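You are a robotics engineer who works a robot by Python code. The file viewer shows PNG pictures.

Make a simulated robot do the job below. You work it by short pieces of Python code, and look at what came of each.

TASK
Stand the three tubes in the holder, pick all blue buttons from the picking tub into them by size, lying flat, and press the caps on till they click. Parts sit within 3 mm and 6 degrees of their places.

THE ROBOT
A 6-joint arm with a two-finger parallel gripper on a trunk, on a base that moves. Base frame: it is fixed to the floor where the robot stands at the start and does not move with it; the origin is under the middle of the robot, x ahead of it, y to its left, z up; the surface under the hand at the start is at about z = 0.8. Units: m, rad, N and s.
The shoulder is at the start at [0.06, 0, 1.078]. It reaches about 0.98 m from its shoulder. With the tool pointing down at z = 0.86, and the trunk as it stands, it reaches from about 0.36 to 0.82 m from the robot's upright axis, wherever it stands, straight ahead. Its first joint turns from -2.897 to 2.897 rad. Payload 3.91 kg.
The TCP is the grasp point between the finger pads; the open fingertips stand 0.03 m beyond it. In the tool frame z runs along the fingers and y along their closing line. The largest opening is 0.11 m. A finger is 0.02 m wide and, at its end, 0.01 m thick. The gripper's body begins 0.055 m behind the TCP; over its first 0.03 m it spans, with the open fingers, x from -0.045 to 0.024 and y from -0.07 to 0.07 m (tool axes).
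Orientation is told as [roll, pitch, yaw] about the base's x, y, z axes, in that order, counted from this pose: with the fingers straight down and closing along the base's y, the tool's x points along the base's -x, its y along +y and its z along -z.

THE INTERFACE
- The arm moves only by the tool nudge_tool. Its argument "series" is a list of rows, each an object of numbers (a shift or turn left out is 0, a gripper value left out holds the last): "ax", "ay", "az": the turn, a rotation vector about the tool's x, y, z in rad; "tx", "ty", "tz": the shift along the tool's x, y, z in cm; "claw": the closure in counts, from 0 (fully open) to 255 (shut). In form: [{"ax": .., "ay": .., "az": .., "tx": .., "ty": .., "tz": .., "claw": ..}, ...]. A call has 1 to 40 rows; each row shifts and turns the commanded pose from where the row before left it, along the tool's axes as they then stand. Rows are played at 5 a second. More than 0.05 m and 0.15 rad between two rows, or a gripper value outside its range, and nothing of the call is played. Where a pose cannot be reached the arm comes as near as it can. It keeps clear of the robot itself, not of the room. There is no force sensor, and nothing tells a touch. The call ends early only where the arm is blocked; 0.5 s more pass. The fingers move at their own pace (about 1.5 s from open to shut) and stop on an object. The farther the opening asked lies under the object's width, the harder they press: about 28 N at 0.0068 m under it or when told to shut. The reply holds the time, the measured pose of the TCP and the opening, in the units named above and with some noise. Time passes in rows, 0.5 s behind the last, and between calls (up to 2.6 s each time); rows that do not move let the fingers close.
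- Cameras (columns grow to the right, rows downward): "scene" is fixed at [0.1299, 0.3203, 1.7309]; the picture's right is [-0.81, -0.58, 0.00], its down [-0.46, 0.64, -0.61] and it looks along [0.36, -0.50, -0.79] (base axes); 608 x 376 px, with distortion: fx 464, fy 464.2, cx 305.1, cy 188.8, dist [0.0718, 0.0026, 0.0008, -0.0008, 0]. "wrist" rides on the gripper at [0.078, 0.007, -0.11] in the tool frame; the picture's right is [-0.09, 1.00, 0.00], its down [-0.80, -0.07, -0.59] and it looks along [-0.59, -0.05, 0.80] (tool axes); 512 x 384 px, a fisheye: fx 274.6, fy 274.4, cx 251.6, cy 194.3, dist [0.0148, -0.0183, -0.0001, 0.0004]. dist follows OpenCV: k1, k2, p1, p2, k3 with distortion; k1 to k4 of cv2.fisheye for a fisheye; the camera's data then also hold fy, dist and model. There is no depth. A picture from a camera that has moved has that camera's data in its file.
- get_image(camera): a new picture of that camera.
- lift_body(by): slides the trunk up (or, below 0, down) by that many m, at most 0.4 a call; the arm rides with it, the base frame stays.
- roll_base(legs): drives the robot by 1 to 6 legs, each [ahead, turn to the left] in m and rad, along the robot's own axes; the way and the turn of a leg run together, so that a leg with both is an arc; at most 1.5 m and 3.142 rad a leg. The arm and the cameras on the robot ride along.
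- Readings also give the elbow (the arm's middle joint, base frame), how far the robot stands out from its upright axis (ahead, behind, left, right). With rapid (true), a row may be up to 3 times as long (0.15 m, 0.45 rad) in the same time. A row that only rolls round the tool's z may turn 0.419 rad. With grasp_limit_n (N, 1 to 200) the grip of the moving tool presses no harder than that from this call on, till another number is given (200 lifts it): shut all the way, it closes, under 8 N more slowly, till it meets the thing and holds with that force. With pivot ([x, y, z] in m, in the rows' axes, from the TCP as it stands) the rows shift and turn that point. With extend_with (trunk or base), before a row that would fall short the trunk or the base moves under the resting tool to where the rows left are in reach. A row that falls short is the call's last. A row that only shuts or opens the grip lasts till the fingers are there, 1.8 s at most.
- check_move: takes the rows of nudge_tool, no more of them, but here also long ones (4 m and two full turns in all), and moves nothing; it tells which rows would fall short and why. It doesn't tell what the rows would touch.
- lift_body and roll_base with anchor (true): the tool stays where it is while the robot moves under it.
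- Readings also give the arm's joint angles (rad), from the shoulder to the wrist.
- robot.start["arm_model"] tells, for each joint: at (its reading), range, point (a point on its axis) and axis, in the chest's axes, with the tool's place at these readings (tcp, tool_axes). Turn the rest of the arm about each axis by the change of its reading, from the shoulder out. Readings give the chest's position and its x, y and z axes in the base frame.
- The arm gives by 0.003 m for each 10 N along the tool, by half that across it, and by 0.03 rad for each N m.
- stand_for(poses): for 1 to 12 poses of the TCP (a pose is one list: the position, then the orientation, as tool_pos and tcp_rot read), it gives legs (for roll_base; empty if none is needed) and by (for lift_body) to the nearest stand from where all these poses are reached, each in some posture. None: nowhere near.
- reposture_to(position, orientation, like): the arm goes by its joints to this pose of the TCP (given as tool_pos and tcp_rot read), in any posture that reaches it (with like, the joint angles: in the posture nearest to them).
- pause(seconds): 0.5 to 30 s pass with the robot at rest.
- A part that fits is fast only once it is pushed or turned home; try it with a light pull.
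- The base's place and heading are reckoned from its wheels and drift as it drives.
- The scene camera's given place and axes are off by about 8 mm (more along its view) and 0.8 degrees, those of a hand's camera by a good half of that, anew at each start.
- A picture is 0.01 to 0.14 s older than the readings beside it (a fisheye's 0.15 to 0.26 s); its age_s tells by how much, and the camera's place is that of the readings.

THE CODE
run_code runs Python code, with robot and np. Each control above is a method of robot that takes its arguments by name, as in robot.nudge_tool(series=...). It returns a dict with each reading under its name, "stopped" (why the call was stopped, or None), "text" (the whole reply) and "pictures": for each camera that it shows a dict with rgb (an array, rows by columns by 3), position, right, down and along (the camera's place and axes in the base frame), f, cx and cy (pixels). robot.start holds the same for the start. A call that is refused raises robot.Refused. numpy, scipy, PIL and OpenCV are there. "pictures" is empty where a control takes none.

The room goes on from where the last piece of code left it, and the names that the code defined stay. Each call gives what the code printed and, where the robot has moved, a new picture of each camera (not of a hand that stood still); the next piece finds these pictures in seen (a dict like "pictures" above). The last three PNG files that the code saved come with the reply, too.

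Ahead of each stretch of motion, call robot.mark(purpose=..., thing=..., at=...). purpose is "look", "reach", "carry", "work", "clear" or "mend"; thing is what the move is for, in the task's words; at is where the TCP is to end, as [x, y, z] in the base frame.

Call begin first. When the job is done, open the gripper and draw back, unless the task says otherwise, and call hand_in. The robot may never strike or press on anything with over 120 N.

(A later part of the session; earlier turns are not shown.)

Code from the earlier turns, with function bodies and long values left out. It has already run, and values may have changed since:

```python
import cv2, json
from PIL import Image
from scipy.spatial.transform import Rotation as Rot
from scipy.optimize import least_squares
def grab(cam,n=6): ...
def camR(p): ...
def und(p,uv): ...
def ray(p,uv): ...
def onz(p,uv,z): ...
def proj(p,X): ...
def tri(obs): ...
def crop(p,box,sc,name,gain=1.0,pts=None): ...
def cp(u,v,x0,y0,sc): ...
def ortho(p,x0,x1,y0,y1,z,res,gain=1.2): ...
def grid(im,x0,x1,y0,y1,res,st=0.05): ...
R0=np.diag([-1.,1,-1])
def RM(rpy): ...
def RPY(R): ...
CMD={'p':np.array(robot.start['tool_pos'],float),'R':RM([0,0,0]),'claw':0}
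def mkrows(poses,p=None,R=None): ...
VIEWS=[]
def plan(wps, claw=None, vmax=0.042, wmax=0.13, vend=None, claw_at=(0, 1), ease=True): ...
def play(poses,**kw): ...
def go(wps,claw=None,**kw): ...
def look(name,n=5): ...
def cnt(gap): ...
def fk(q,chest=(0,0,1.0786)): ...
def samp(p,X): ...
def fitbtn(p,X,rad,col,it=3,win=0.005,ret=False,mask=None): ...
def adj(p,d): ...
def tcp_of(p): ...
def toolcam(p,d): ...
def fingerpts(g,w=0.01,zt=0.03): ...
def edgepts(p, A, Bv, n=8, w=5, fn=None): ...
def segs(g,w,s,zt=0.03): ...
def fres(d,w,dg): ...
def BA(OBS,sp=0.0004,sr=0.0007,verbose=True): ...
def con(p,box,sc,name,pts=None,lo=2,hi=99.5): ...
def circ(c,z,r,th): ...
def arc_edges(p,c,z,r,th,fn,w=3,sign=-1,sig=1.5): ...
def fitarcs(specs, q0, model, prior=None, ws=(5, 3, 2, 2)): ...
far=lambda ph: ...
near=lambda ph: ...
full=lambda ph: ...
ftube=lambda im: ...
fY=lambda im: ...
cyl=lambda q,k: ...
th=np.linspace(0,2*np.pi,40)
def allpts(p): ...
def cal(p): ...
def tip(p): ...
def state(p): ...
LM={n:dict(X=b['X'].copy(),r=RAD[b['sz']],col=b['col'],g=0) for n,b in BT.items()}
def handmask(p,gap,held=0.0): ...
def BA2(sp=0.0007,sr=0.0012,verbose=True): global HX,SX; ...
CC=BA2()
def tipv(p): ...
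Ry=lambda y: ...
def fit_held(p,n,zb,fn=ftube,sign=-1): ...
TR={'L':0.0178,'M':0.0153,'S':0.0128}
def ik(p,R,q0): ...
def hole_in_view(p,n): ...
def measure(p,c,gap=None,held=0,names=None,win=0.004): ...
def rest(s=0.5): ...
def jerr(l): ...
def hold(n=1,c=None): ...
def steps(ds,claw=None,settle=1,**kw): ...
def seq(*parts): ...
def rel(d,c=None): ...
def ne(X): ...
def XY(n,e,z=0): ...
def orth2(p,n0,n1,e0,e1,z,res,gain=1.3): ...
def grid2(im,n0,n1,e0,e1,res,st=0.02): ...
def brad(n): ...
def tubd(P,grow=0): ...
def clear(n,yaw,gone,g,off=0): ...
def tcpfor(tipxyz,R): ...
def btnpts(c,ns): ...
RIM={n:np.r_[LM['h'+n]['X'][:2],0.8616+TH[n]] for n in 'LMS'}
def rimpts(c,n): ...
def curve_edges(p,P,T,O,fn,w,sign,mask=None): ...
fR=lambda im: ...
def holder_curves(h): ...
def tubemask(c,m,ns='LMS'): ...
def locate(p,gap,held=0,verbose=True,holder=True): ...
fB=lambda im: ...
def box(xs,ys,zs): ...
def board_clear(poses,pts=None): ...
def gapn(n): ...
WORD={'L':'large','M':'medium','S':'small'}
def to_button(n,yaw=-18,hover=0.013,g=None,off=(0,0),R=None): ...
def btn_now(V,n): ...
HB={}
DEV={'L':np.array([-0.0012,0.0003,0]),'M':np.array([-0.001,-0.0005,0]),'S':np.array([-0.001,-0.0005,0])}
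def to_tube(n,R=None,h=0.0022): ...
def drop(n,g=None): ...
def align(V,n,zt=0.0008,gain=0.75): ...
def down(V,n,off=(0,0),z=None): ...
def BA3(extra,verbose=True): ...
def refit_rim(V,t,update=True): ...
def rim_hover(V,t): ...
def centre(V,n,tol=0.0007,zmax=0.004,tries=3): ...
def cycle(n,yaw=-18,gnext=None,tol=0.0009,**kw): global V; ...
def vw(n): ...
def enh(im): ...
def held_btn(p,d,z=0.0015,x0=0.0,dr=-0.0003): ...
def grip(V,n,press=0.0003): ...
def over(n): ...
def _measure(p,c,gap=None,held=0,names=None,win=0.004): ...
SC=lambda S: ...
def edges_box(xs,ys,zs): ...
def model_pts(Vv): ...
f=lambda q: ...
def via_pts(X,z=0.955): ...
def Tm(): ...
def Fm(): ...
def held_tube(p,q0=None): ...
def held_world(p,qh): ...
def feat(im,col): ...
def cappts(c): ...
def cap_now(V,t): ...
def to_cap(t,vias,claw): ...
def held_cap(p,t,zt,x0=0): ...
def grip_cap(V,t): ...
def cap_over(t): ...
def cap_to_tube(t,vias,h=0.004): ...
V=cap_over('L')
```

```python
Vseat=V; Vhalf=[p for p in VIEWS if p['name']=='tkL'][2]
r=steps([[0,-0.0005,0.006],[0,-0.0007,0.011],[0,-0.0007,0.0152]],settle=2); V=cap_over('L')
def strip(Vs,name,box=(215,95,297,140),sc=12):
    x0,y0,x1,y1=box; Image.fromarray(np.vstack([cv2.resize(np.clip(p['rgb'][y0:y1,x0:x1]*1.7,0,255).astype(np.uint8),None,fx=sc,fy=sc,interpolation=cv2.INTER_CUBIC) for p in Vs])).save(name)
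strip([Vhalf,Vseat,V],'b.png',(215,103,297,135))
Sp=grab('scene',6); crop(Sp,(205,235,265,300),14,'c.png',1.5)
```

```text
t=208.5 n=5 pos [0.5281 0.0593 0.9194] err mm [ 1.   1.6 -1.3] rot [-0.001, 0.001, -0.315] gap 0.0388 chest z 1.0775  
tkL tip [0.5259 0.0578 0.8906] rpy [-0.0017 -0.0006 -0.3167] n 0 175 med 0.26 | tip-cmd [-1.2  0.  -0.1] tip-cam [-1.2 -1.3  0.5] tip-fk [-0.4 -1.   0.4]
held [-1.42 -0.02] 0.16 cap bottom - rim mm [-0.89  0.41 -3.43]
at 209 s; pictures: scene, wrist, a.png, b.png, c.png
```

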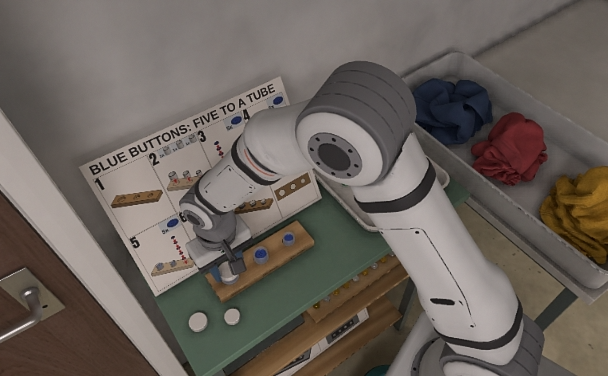

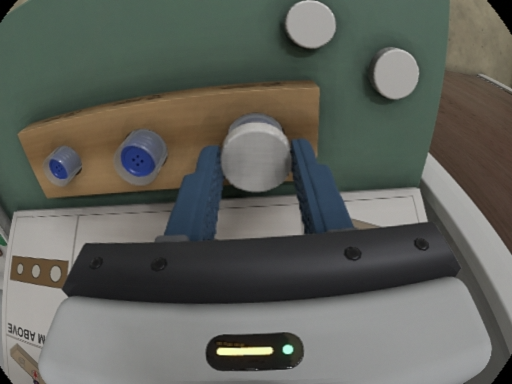

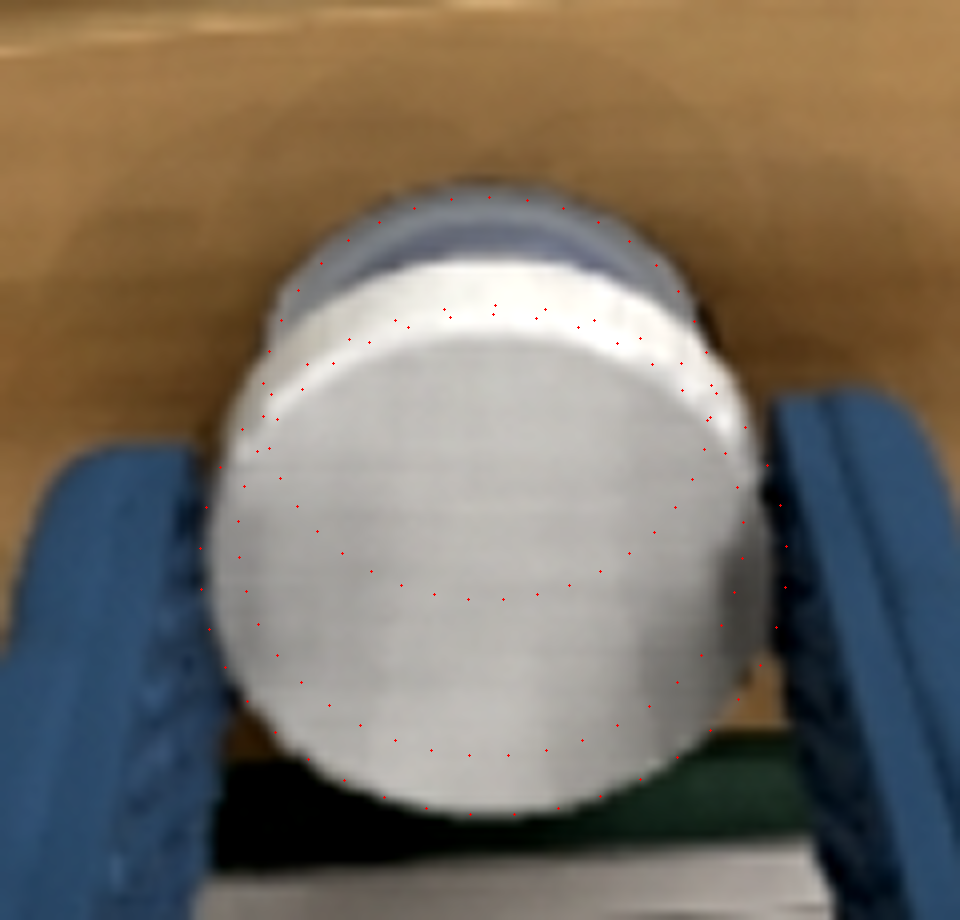

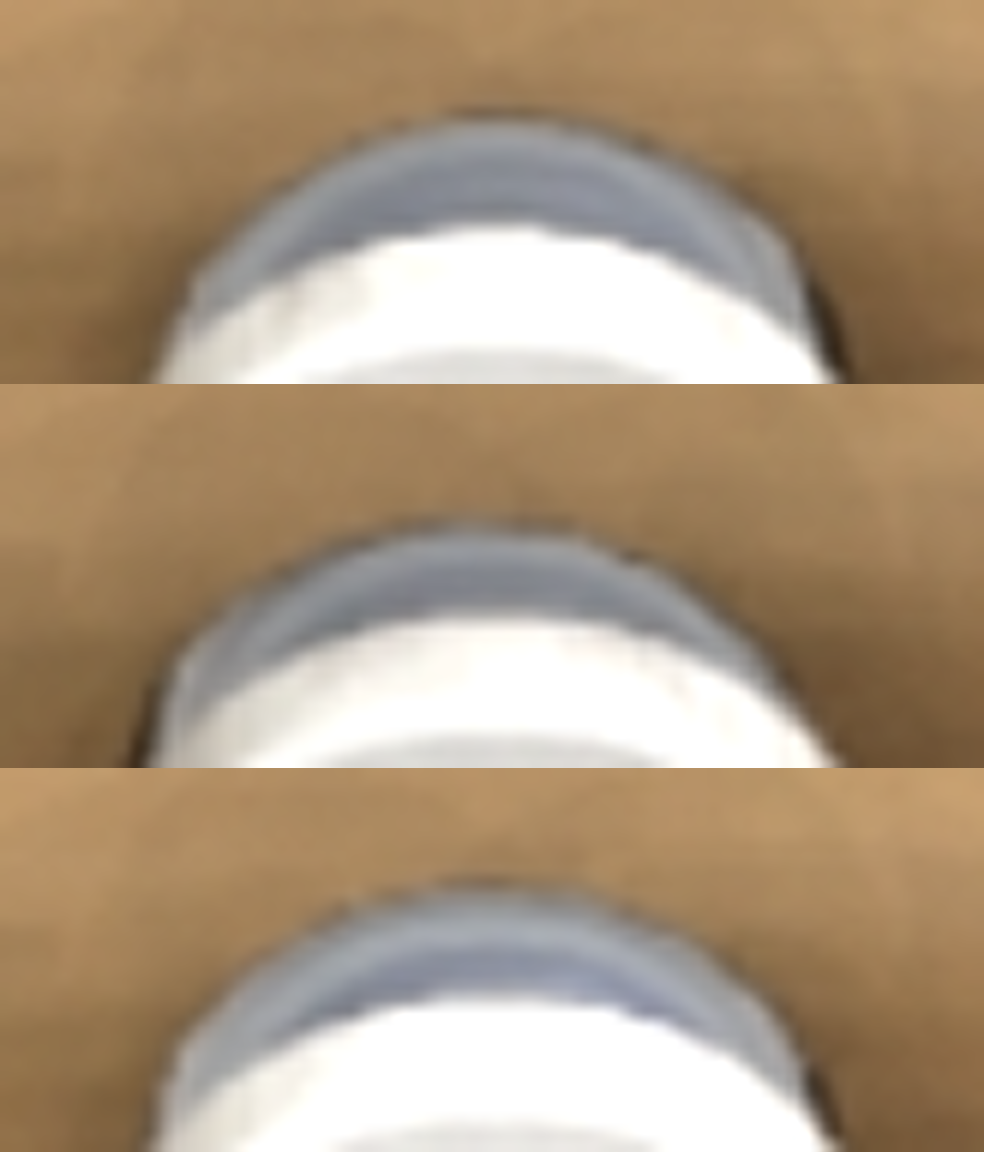

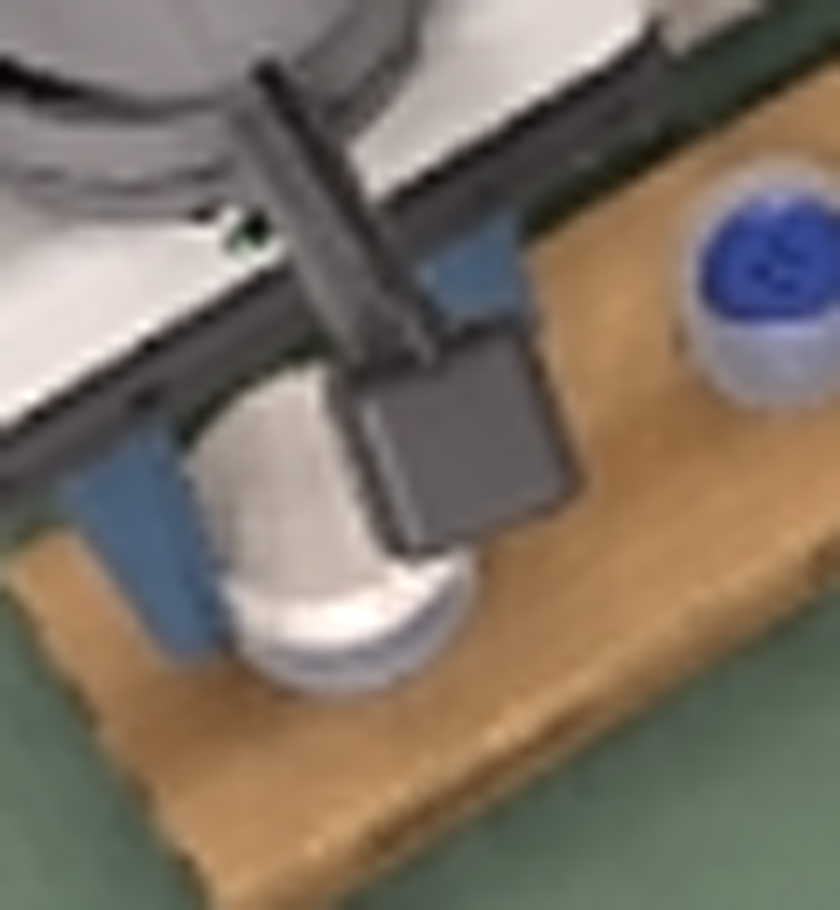

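```python
r=steps([[0.0004,-0.0002,-0.0035],[0.0004,-0.0002,-0.0065]],settle=2); V=cap_over('L')
robot.mark(purpose='clear',thing='large cap',at=(CMD['p']+[0,0,0.03]).tolist())
r=play(seq(lambda:rel([0,0,0.002],cnt(0.05)),lambda:hold(1)))
V=look('rkL'); locate(V,r['finger_gap'],0.004)
def cap_on(p,t):
    q,e,E=fitarcs([(p['c'],'t',lambda ph:ph+np.linspace(-1.2,1.2,30),fB,-1)],RIM[t][:2],lambda q,k:(q[:2],RIM[t][2]+0.0018,LM['k'+t]['r']),ws=(4,2,2)); print('cap',t,'vs hole',np.round((q-LM['h'+t]['X'][:2])*1e3,2),round(e,2))
cap_on(V,'L')
crop(V,(0,40,512,300),3,'b.png',1.3)
# door frame edge (vertical line) from scene and hand picture
def vplane(c,uv): d=ray(c,uv)[0]; return ne(c['position']),ne(d)/np.linalg.norm(ne(d))
o1,d1=vplane(CC['S0'],cp(200,640,0,0,2.5)); print(o1,d1)
```

```text
t=209.4 n=4 pos [0.526  0.0587 0.916 ] err mm [-1.5  1.2  1.8] rot [0.002, -0.002, -0.315] gap 0.0388 chest z 1.0776  
tkL tip [0.5268 0.0571 0.8865] rpy [ 0.0018 -0.0045 -0.3165] n 0 169 med 0.29 | tip-cmd [-0.7 -0.4  2.3] tip-cam [-1.9  0.3  0.8] tip-fk [-1.  -0.6  0.9]
held [-1.42 -0.03] 0.14 cap bottom - rim mm [-0.   -0.22 -7.53]
t=210.1 n=2 pos [0.5255 0.0583 0.9158] err mm [-2.   0.8 -0.4] rot [-0.003, 0.003, -0.315] gap 0.0498 chest z 1.0773  
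rkL tip [0.5262 0.0565 0.8861] rpy [-0.0054  0.0006 -0.3169] n 0 166 med 0.31 | tip-cmd [-1.3 -1.1 -0.2] tip-cam [-1.3 -0.9  0.2] tip-fk [-1.  -1.   0.3]
cap L vs hole [ 0.22 -0.68] 0.1
[ 0.026  -0.3485] [ 0.991  -0.1336]
at 210 s; pictures: scene, wrist, a.png, b.png
```

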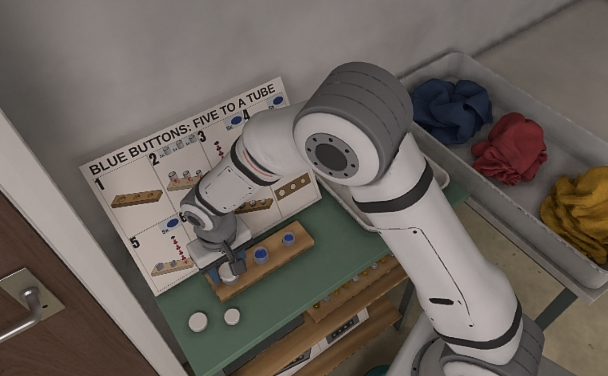

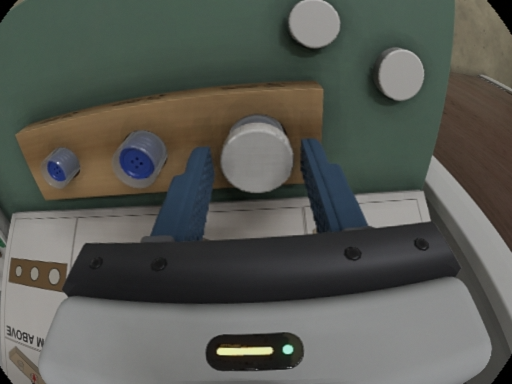

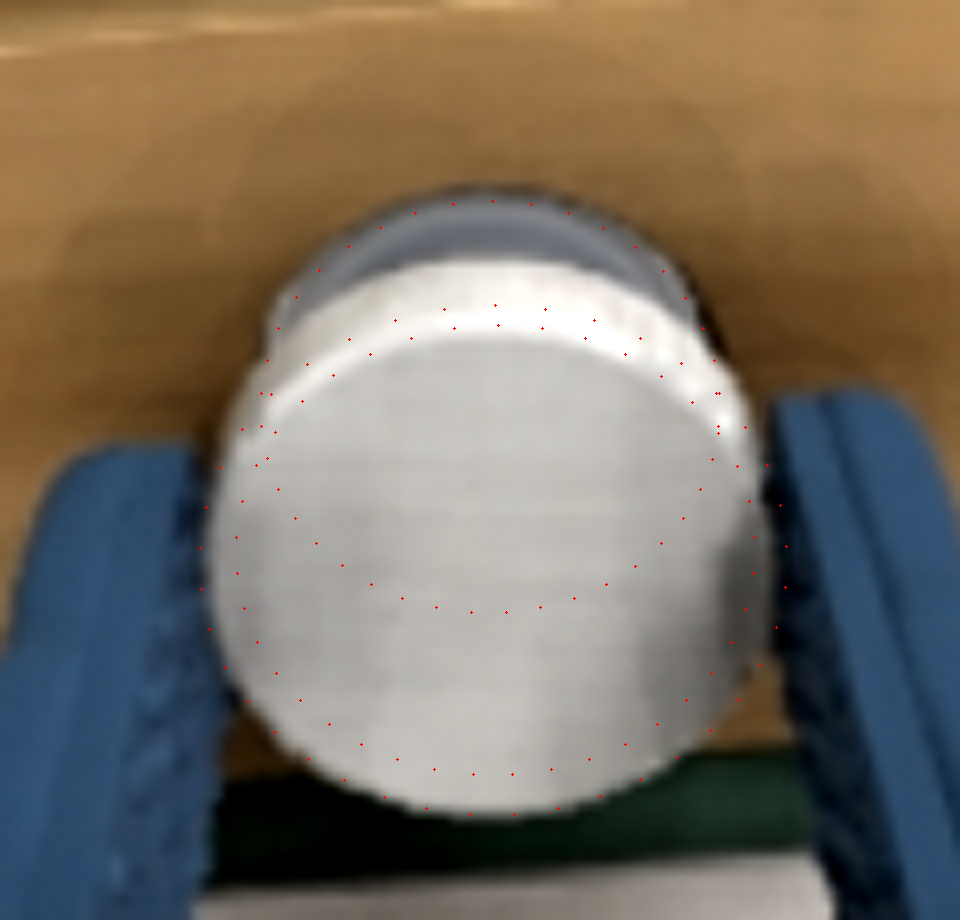

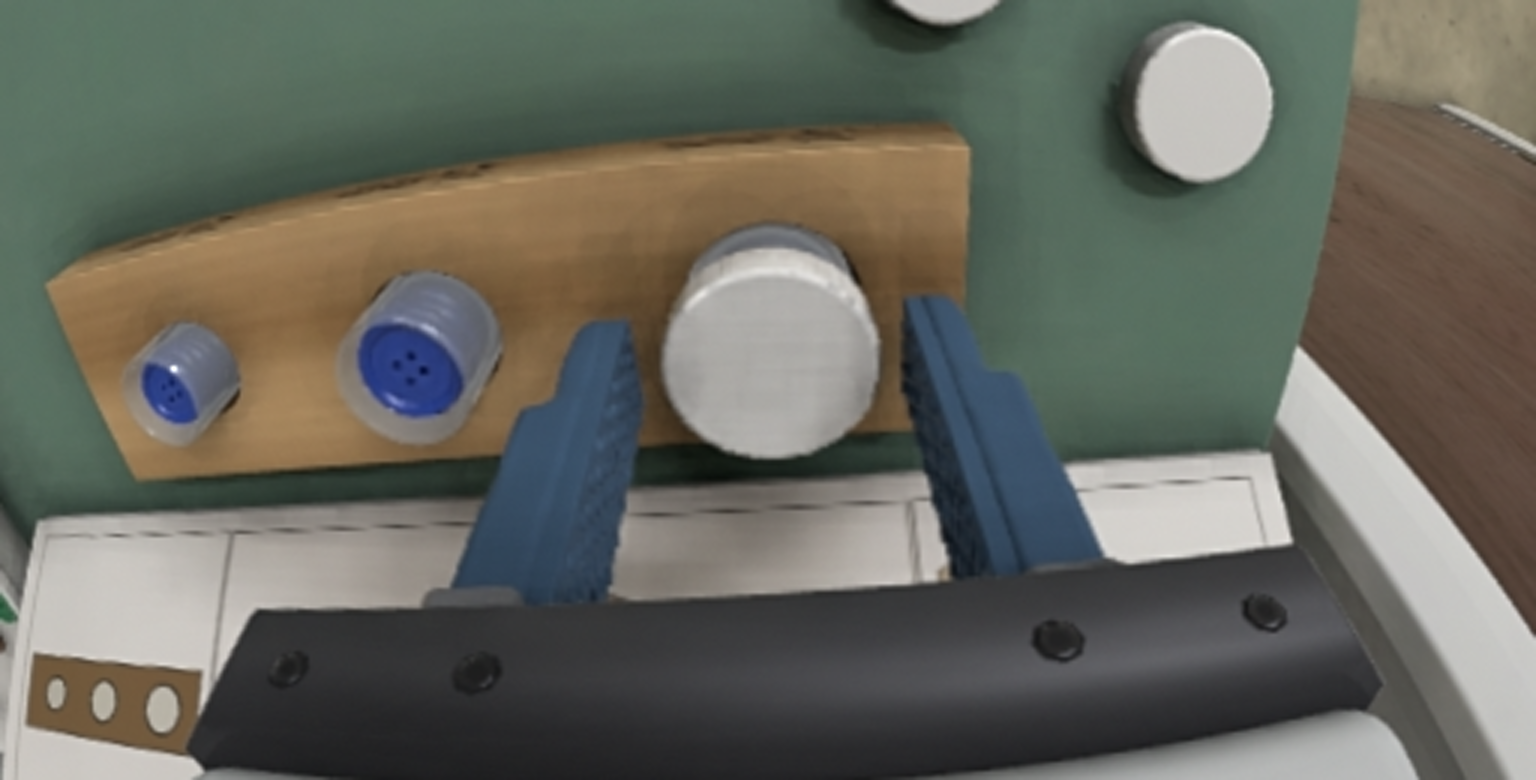

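```python
def isect(a,b):
    s=np.linalg.solve(np.c_[a[1],-b[1]],b[0]-a[0]); return a[0]+a[1]*s[0]
P1=isect(vplane(CC['S0'],cp(200,640,0,0,2.5)),vplane(V['c'],cp(1420,480,0,40,3)))
P2=isect(vplane(CC['S0'],cp(200,515,0,0,2.5)),vplane(V['c'],cp(1390,560,0,40,3)))
Pd=onz(V['c'],cp(1440,105,0,40,3),0.0)[0];Pd2=onz(V['c'],cp(1352,95,0,40,3),0.0)[0]
print('frame',P1,P2,'door foot',ne(Pd),ne(Pd2))
for t in 'MS': refit_rim(V,t,False)
```

```text
frame [ 0.5506 -0.4192] [ 0.5467 -0.3786] door foot [ 0.5755 -1.2486] [ 0.5849 -1.0548]
rim M shift [-0.02  0.19] e 0.13
rim S shift [0.14 0.11] e 0.12
at 210 s; pictures: none, as the robot has not moved
```

```python
RIM['M'][:2]+=[0,0.0002]
TR_=dict(TR); _tm=tubemask
CAPPED={'L'}
def tubemask(c,m,ns='LMS'):
    m=_tm(c,m,ns)
    for n in CAPPED:
        P=np.vstack([circ(RIM[n],z,TR[n]+0.005,th) for z in(RIM[n][2]-0.009,RIM[n][2]+0.004)]); cv2.fillConvexPoly(m,cv2.convexHull(proj(c,P).astype(np.int32)),1)
    return m
V=to_cap('M',[XY(0.462,-0.275,0.945)],0.045)
assert np.hypot(*V['inh'][:2])<0.005
V=grip_cap(V,'M')
DEV['M']=np.array([-0.0005,-0.0005,0])
V=cap_to_tube('M',[XY(0.462,-0.23,0.952)])
```

```text
(np.float64(0.053197971950525696), np.float64(0.1845895367189675))
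t=211.9 n=8 pos [0.5177 0.1631 0.8932] err mm [ 0.1  0.6 -2.8] rot [-0.003, 0.003, -0.315] gap 0.0449 chest z 1.0774  
hkM tip [0.5185 0.1611 0.8648] rpy [-0.0068  0.0019 -0.3171] n 0 130 med 0.34 | tip-cmd [ 0.8 -1.4 -1.2] tip-cam [-0.8 -2.3 -0.1] tip-fk [-0.2 -1.5  0.6]
cap M moved [-0.01  0.12] e 0.15 in hand [-1.43  0.11 -4.48]
cap M moved [-0.01  0.12] e 0.15 in hand [-1.43  0.11 -4.48]
t=213.2 n=5 pos [0.5159 0.1638 0.8822] err mm [-0.7  0.9 -2.5] rot [-0.003, 0.003, -0.315] gap 0.0342 chest z 1.0774  
ckM tip [0.5152 0.1622 0.8548] rpy [-0.0055  0.0006 -0.3163] n 0 88 med 0.37 | tip-cmd [-1.4 -0.8  0.1] tip-cam [-2.4 -2.3  0.7] tip-fk [-1.4 -1.8  0.5]
held [2.0119 0.1146] 0.13812224553131375 top above tips 5.5
t=215.3 n=10 pos [ 0.4973 -0.0119  0.9249] err mm [-2.1 -0.4 -2.6] rot [-0.003, 0.003, -0.315] gap 0.0344 chest z 1.0774  
tkM tip [ 0.4969 -0.0114  0.8968] rpy [-0.0055  0.0011 -0.3167] n 0 132 med 0.29 | tip-cmd [-2.5  0.1 -0.7] tip-cam [-1.4  0.4  1. ] tip-fk [-0.1 -0.6  0.9]
held [2.18 0.15] 0.26 cap bottom - rim mm [-2.02  0.65  3.31]
at 215 s; pictures: scene, wrist, c.png, a.png
```

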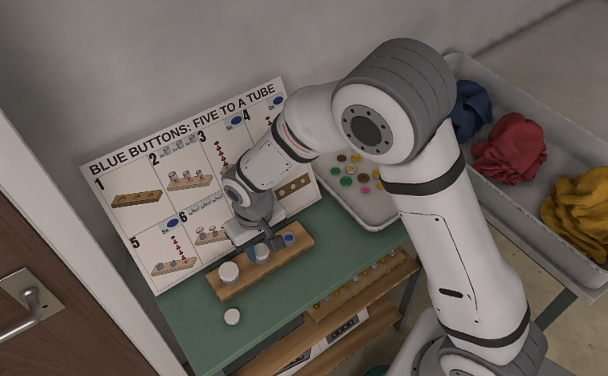

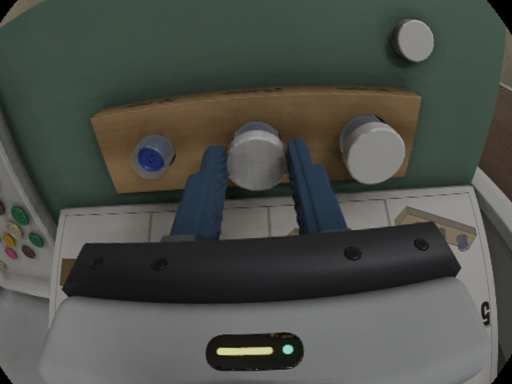

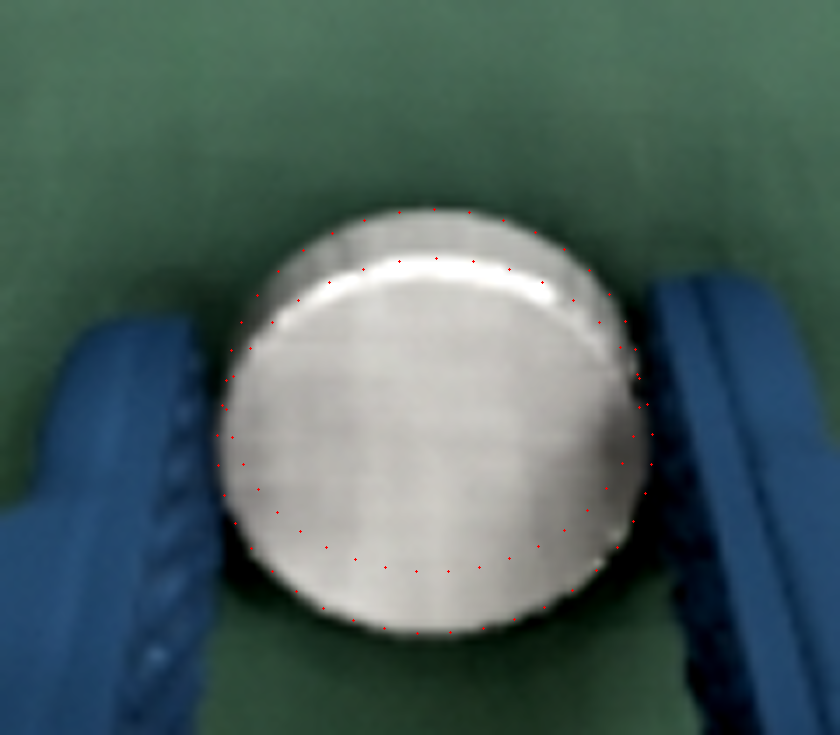

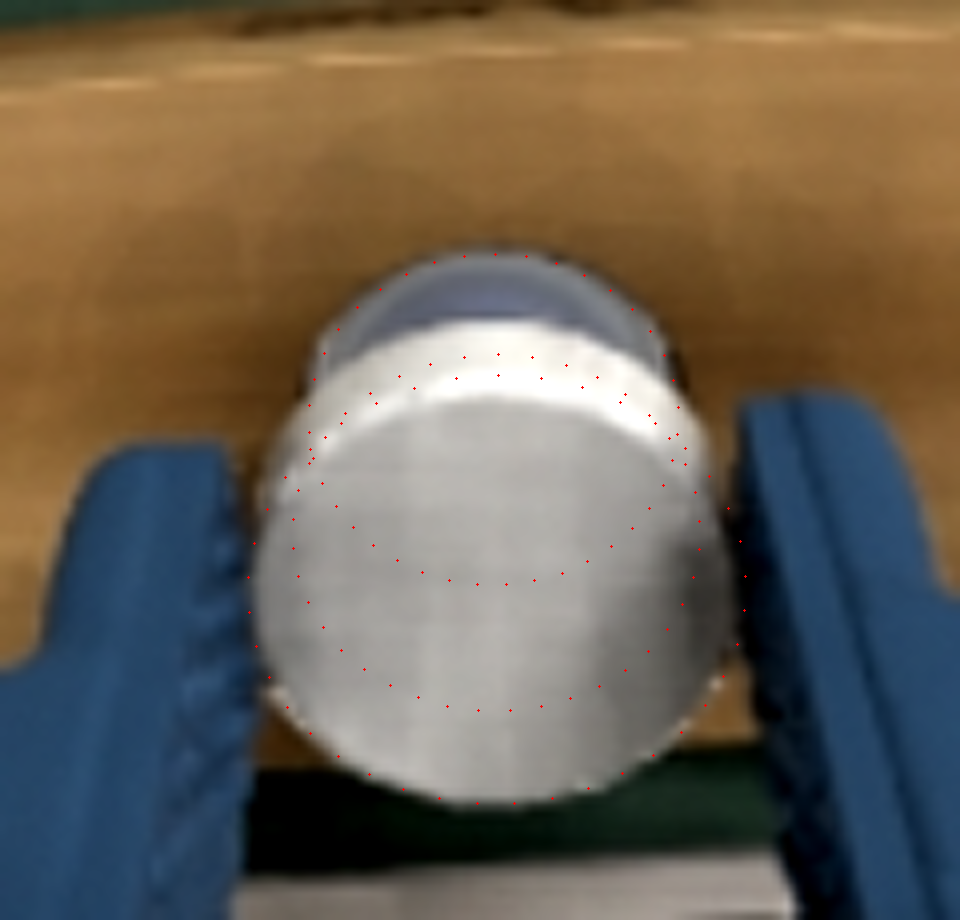

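```python
r=steps([[0.0017,-0.0005,-0.0006],[0.0017,-0.0005,-0.0015]],settle=2); V=cap_over('M')
def cap_enter(V,t):
    o=V['off']; robot.mark(purpose='work',thing=WORD[t]+' cap',at=(CMD['p']+[0,0,-o[2]-0.0076]).tolist())
    dz=-o[2]-0.003; steps([[-o[0]*0.8,-o[1]*0.7,dz*f] for f in(0.15,0.55,1)],settle=2); return cap_over(t)
if np.hypot(*V['off'][:2])<0.0011: V=cap_enter(V,'M')
```

```text
t=216.2 n=4 pos [ 0.5003 -0.0113  0.9257] err mm [-0.8  0.7 -0.3] rot [-0.003, 0.003, -0.315] gap 0.0344 chest z 1.0774  
tkM tip [ 0.5003 -0.0123  0.8964] rpy [-0.0059  0.001  -0.3172] n 0 133 med 0.30 | tip-cmd [-0.8 -0.3  0.4] tip-cam [-1.6 -0.5  0.3] tip-fk [-0.2 -1.   1. ]
held [2.16 0.16] 0.19 cap bottom - rim mm [ 1.44 -0.24  2.94]
at 216 s; pictures: scene, wrist, a.png
```

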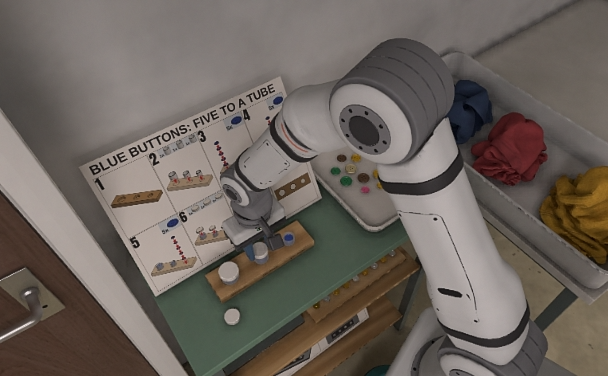

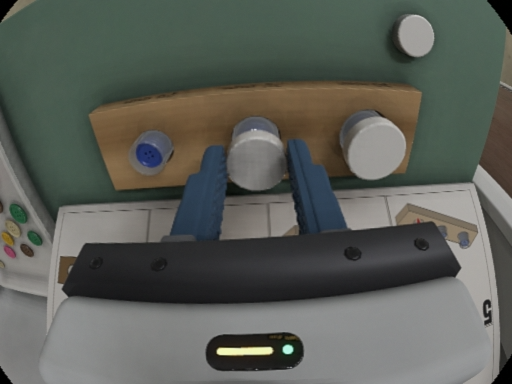

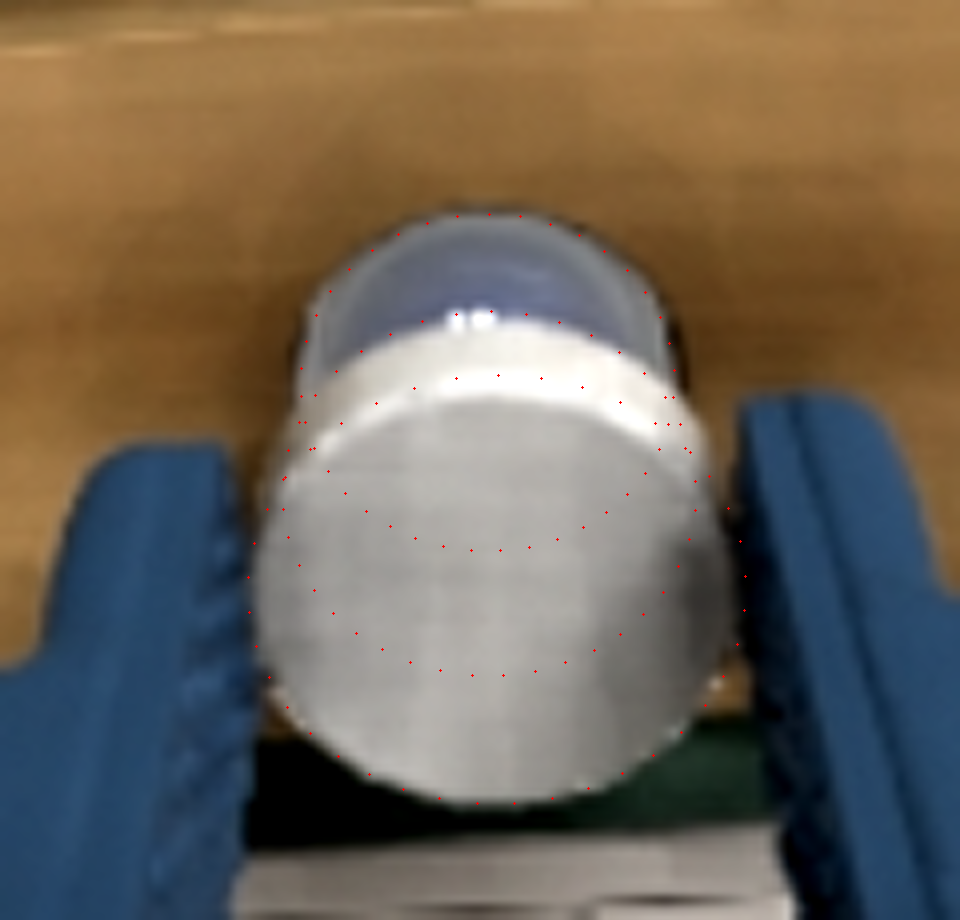

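```python
robot.mark(purpose='work',thing='medium cap',at=(CMD['p']+[0,0,-0.0105]).tolist())
r=steps([[-0.0008,0.0001,-0.001],[-0.0008,0.0001,-0.0033],[-0.0008,0.0001,-0.006]],settle=2); V=cap_over('M'); Vhalf=V
```

```text
t=217.3 n=5 pos [ 0.5002 -0.0122  0.9219] err mm [-0.1 -0.3  1.9] rot [0.0, 0.0, -0.316] gap 0.0343 chest z 1.0775  
tkM tip [ 0.5    -0.0132  0.8934] rpy [-0.0014 -0.0001 -0.317 ] n 0 133 med 0.29 | tip-cmd [-0.3 -1.3  3.5] tip-cam [-1.9  0.5  0.8] tip-fk [-1.5 -1.1  1. ]
held [ 1.9  -0.09] 0.18 cap bottom - rim mm [ 1.13 -1.19 -0.05]
at 217 s; pictures: scene, wrist, a.png
```

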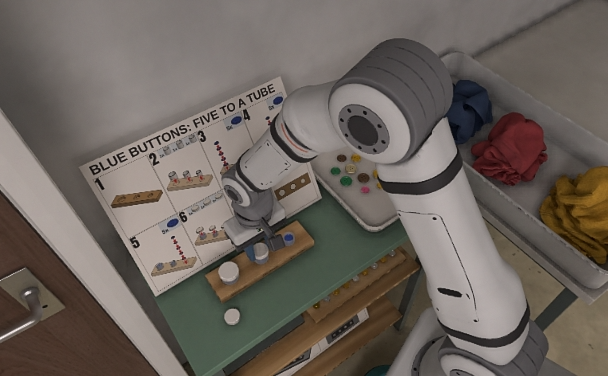

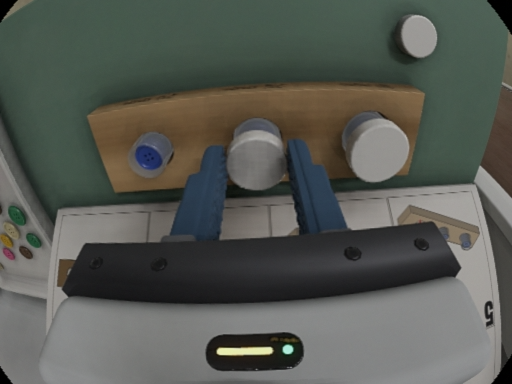

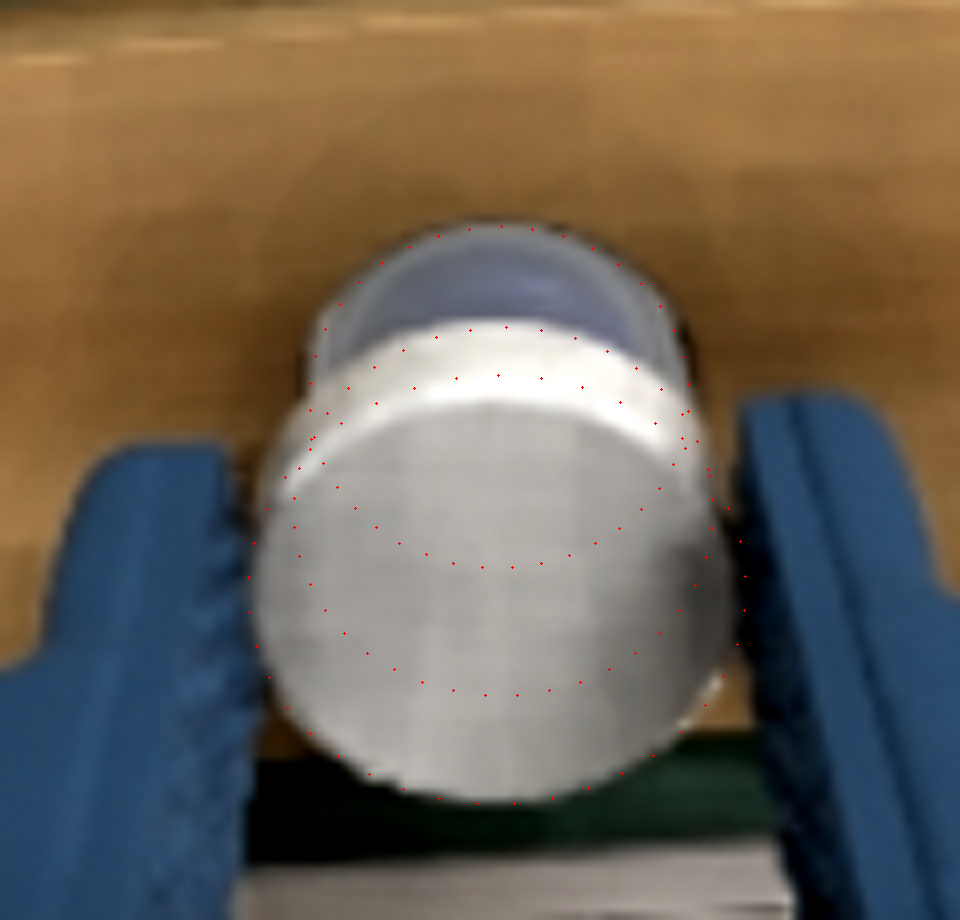

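```python
robot.mark(purpose='mend',thing='medium cap',at=(CMD['p']+[-0.001,0.001,0.0045]).tolist())
r=steps([[0,0,0.0045],[-0.0009,0.0008,0.0048]],settle=2); V=cap_over('M')
```

```text
t=218.2 n=4 pos [ 0.4994 -0.0105  0.925 ] err mm [0.  0.6 0.2] rot [-0.004, 0.002, -0.316] gap 0.0343 chest z 1.0774  
tkM tip [ 0.4987 -0.0121  0.8945] rpy [-0.0051  0.0002 -0.3165] n 0 132 med 0.31 | tip-cmd [-0.7 -1.  -0.3] tip-cam [-1.1 -0.7  1.2] tip-fk [-1.  -0.9  0.2]
held [ 1.36 -0.02] 0.13 cap bottom - rim mm [-0.16 -0.03  0.98]
at 218 s; pictures: scene, wrist, a.png
```

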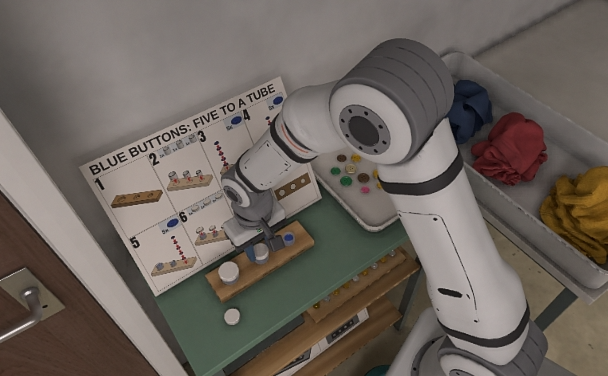

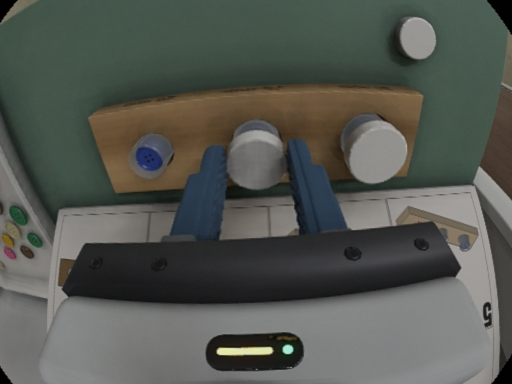

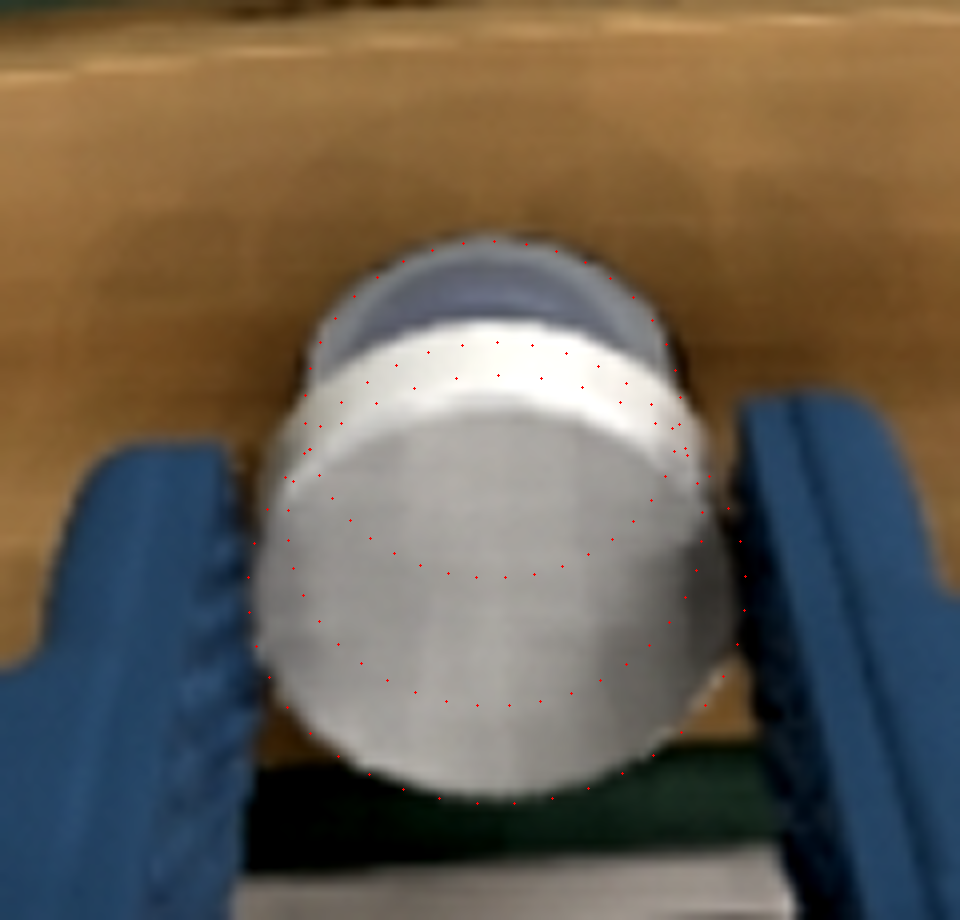

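```python
def cap_edges(p,t):
    # rows of near-bottom, near-top and far-top edges along the cap's middle, in the hand's own frame
    tc=held_tube(p); r_=LM['k'+t]['r']; q=HB['q']; zt=HB['zt']; out=[]
    for z,rr,thc,fn,sg,w in [(zt-0.0093,r_,np.pi,fY,-1,4),(zt,r_-0.0015,np.pi,fY,1,5),(zt,r_,0,fB,-1,4)]:
        uv,nr,t_=arc_edges(tc,q,z,rr,thc+np.linspace(-0.4,0.4,15),fn,w,sg); a=proj(tc,circ(q,z,rr,t_)); out.append(np.median((uv-a)[:,1]))
    return np.array(out)
def cap_tilt(p,ref,t):
    tc=held_tube(p); r_=LM['k'+t]['r']; q=HB['q']; zt=HB['zt']; d=cap_edges(p,t)-cap_edges(ref,t)
    P=np.array([[-r_,0,-0.0093],[-r_+0.0015,0,0],[r_,0,0]]); C=np.array([q[0],0,zt])
    f=lambda x:np.r_[(proj(tc,C+[x[1],0,x[2]]+P@Rot.from_rotvec([0,x[0],0]).as_matrix().T)[:,1]-proj(tc,C+P)[:,1]-d)/0.15,x[2]/0.0003]
    r=least_squares(f,[0,0,0],x_scale=1e-3); Bc=C+[r.x[1],0,r.x[2]]+Rot.from_rotvec([0,r.x[0],0]).as_matrix()@[0,0,-0.0093]
    print('edges px',np.round(d,2),'tilt deg %.1f'%np.degrees(r.x[0]),'dx,dz',np.round(r.x[1:]*1e3,2),'res',np.round(r.fun,1),'bottom centre',np.round(Bc*1e3,2)); return r.x[0],Bc
TK=[p for p in VIEWS if p['name']=='tkM']
for p in TK[1:]: a,Bc=cap_tilt(p,TK[0],'M')
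print((held_world(V,Bc)-RIM['M'])*1e3)
strip([TK[0],TK[2],TK[3]],'b.png',(215,113,297,196),5)
```

```text
edges px [-0.19  0.01  0.05] tilt deg 0.0 dx,dz [-0.1   0.12] res [ 0.8 -0.4 -0.4  0.4] bottom centre [ 1.91  0.   -3.66]
edges px [-0.06  0.66 -0.26] tilt deg 1.7 dx,dz [0.03 0.15] res [ 1.  -0.5 -0.5  0.5] bottom centre [ 1.76  0.   -3.63]
edges px [ 0.02  1.44 -0.9 ] tilt deg 4.2 dx,dz [0.12 0.16] res [ 1.1 -0.6 -0.5  0.5] bottom centre [ 1.46  0.   -3.61]
[-0.7065  0.0903  1.1592]
at 218 s; pictures: b.png
```

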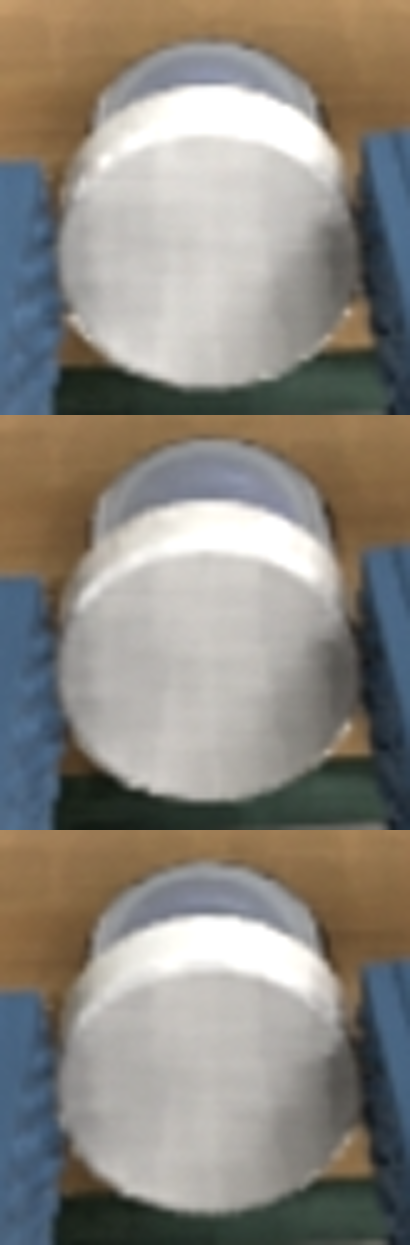

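```python
TILT=-4.2
Bn=Tm()@Bc; HB['q']=np.array([Bn[0],0.0]); HB['zt']=Bn[2]+0.0093; print(Bn*1e3)
Rn=Ry(-18)@Tm()
Cw=CMD['p']+CMD['R'][:,2]*0.03+CMD['R']@R0@Bc+[0.0006,0,0.0008]
pn=Cw-Rn@R0@Bc-Rn[:,2]*0.03
r=play([(pn,Rn,None)]*3); V=cap_over('M'); Vlev=V
```

```text
[ 1.7206  0.     -3.4895]
t=218.9 n=3 pos [ 0.4975 -0.0115  0.9234] err mm [-0.2 -1.2 -2. ] rot [0.002, -0.073, -0.316] gap 0.0343 chest z 1.0775  
tkM tip [ 0.4987 -0.0109  0.8957] rpy [-0.0009 -0.0711 -0.3171] n 0 135 med 0.24 | tip-cmd [-1.   0.1  0.2] tip-cam [-1.2 -0.5  1.8] tip-fk [-0.3  0.5  1.6]
held [1.7  0.16] 0.19 cap bottom - rim mm [-0.43  1.16  2.48]
at 219 s; pictures: scene, wrist, a.png
```

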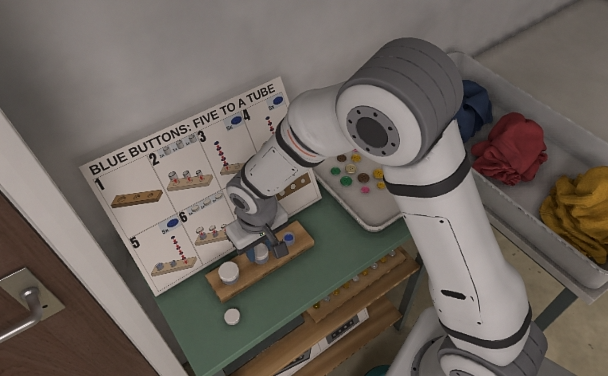

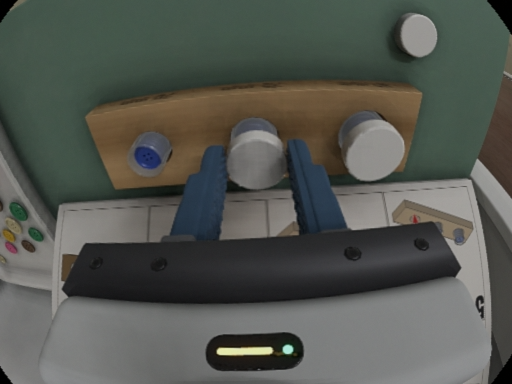

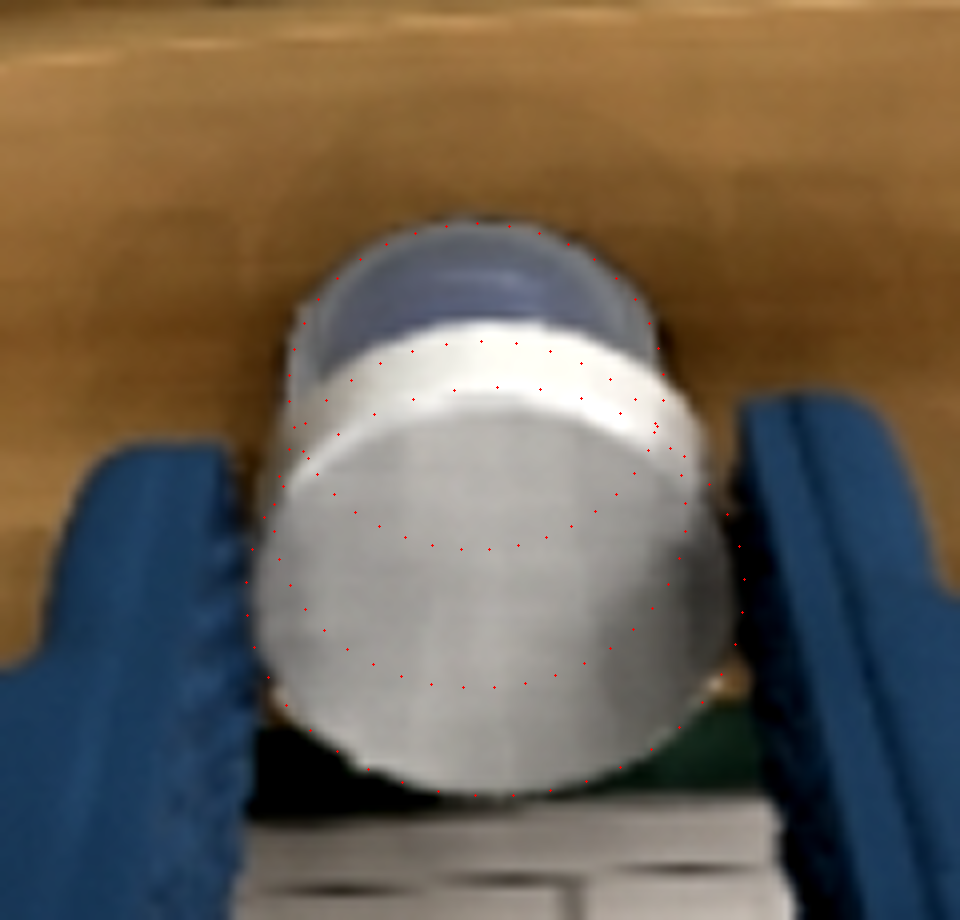

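```python
r=steps([[0.0003,-0.0009,-0.0008],[0.0003,-0.0009,-0.0016]],settle=2); V=cap_over('M')
if np.hypot(*V['off'][:2])<0.0007:
    o=V['off']; robot.mark(purpose='work',thing='medium cap',at=(CMD['p']+[0,0,-o[2]-0.0076]).tolist())
    dz=-o[2]-0.0025; steps([[-o[0]*0.5,-o[1]*0.5,dz*f] for f in(0.4,1)],settle=2); V=cap_over('M'); Vhalf=V
```

```text
t=219.8 n=4 pos [ 0.4989 -0.0111  0.923 ] err mm [ 0.9  0.1 -0.8] rot [0.002, -0.073, -0.316] gap 0.0343 chest z 1.0775  
tkM tip [ 0.4998 -0.0122  0.8941] rpy [ 0.0003 -0.0729 -0.3171] n 0 134 med 0.26 | tip-cmd [-0.3 -0.2  0.3] tip-cam [-2.5 -0.8  0.7] tip-fk [-1.1  0.   0.8]
held [1.72 0.24] 0.21 cap bottom - rim mm [ 0.6  -0.06  0.93]
t=220.7 n=4 pos [ 0.4986 -0.0114  0.9215] err mm [ 0.9 -0.2  1.1] rot [0.0, -0.073, -0.316] gap 0.0343 chest z 1.0774  
tkM tip [ 0.4999 -0.0122  0.8924] rpy [-0.0002 -0.072  -0.3171] n 0 134 med 0.28 | tip-cmd [ 0.2 -0.3  1.9] tip-cam [-2.   0.4  0.8] tip-fk [-1.3 -0.3  0.8]
held [ 1.04 -0.14] 0.17 cap bottom - rim mm [ 0.74 -0.1  -0.83]
at 221 s; pictures: scene, wrist, a.png
```

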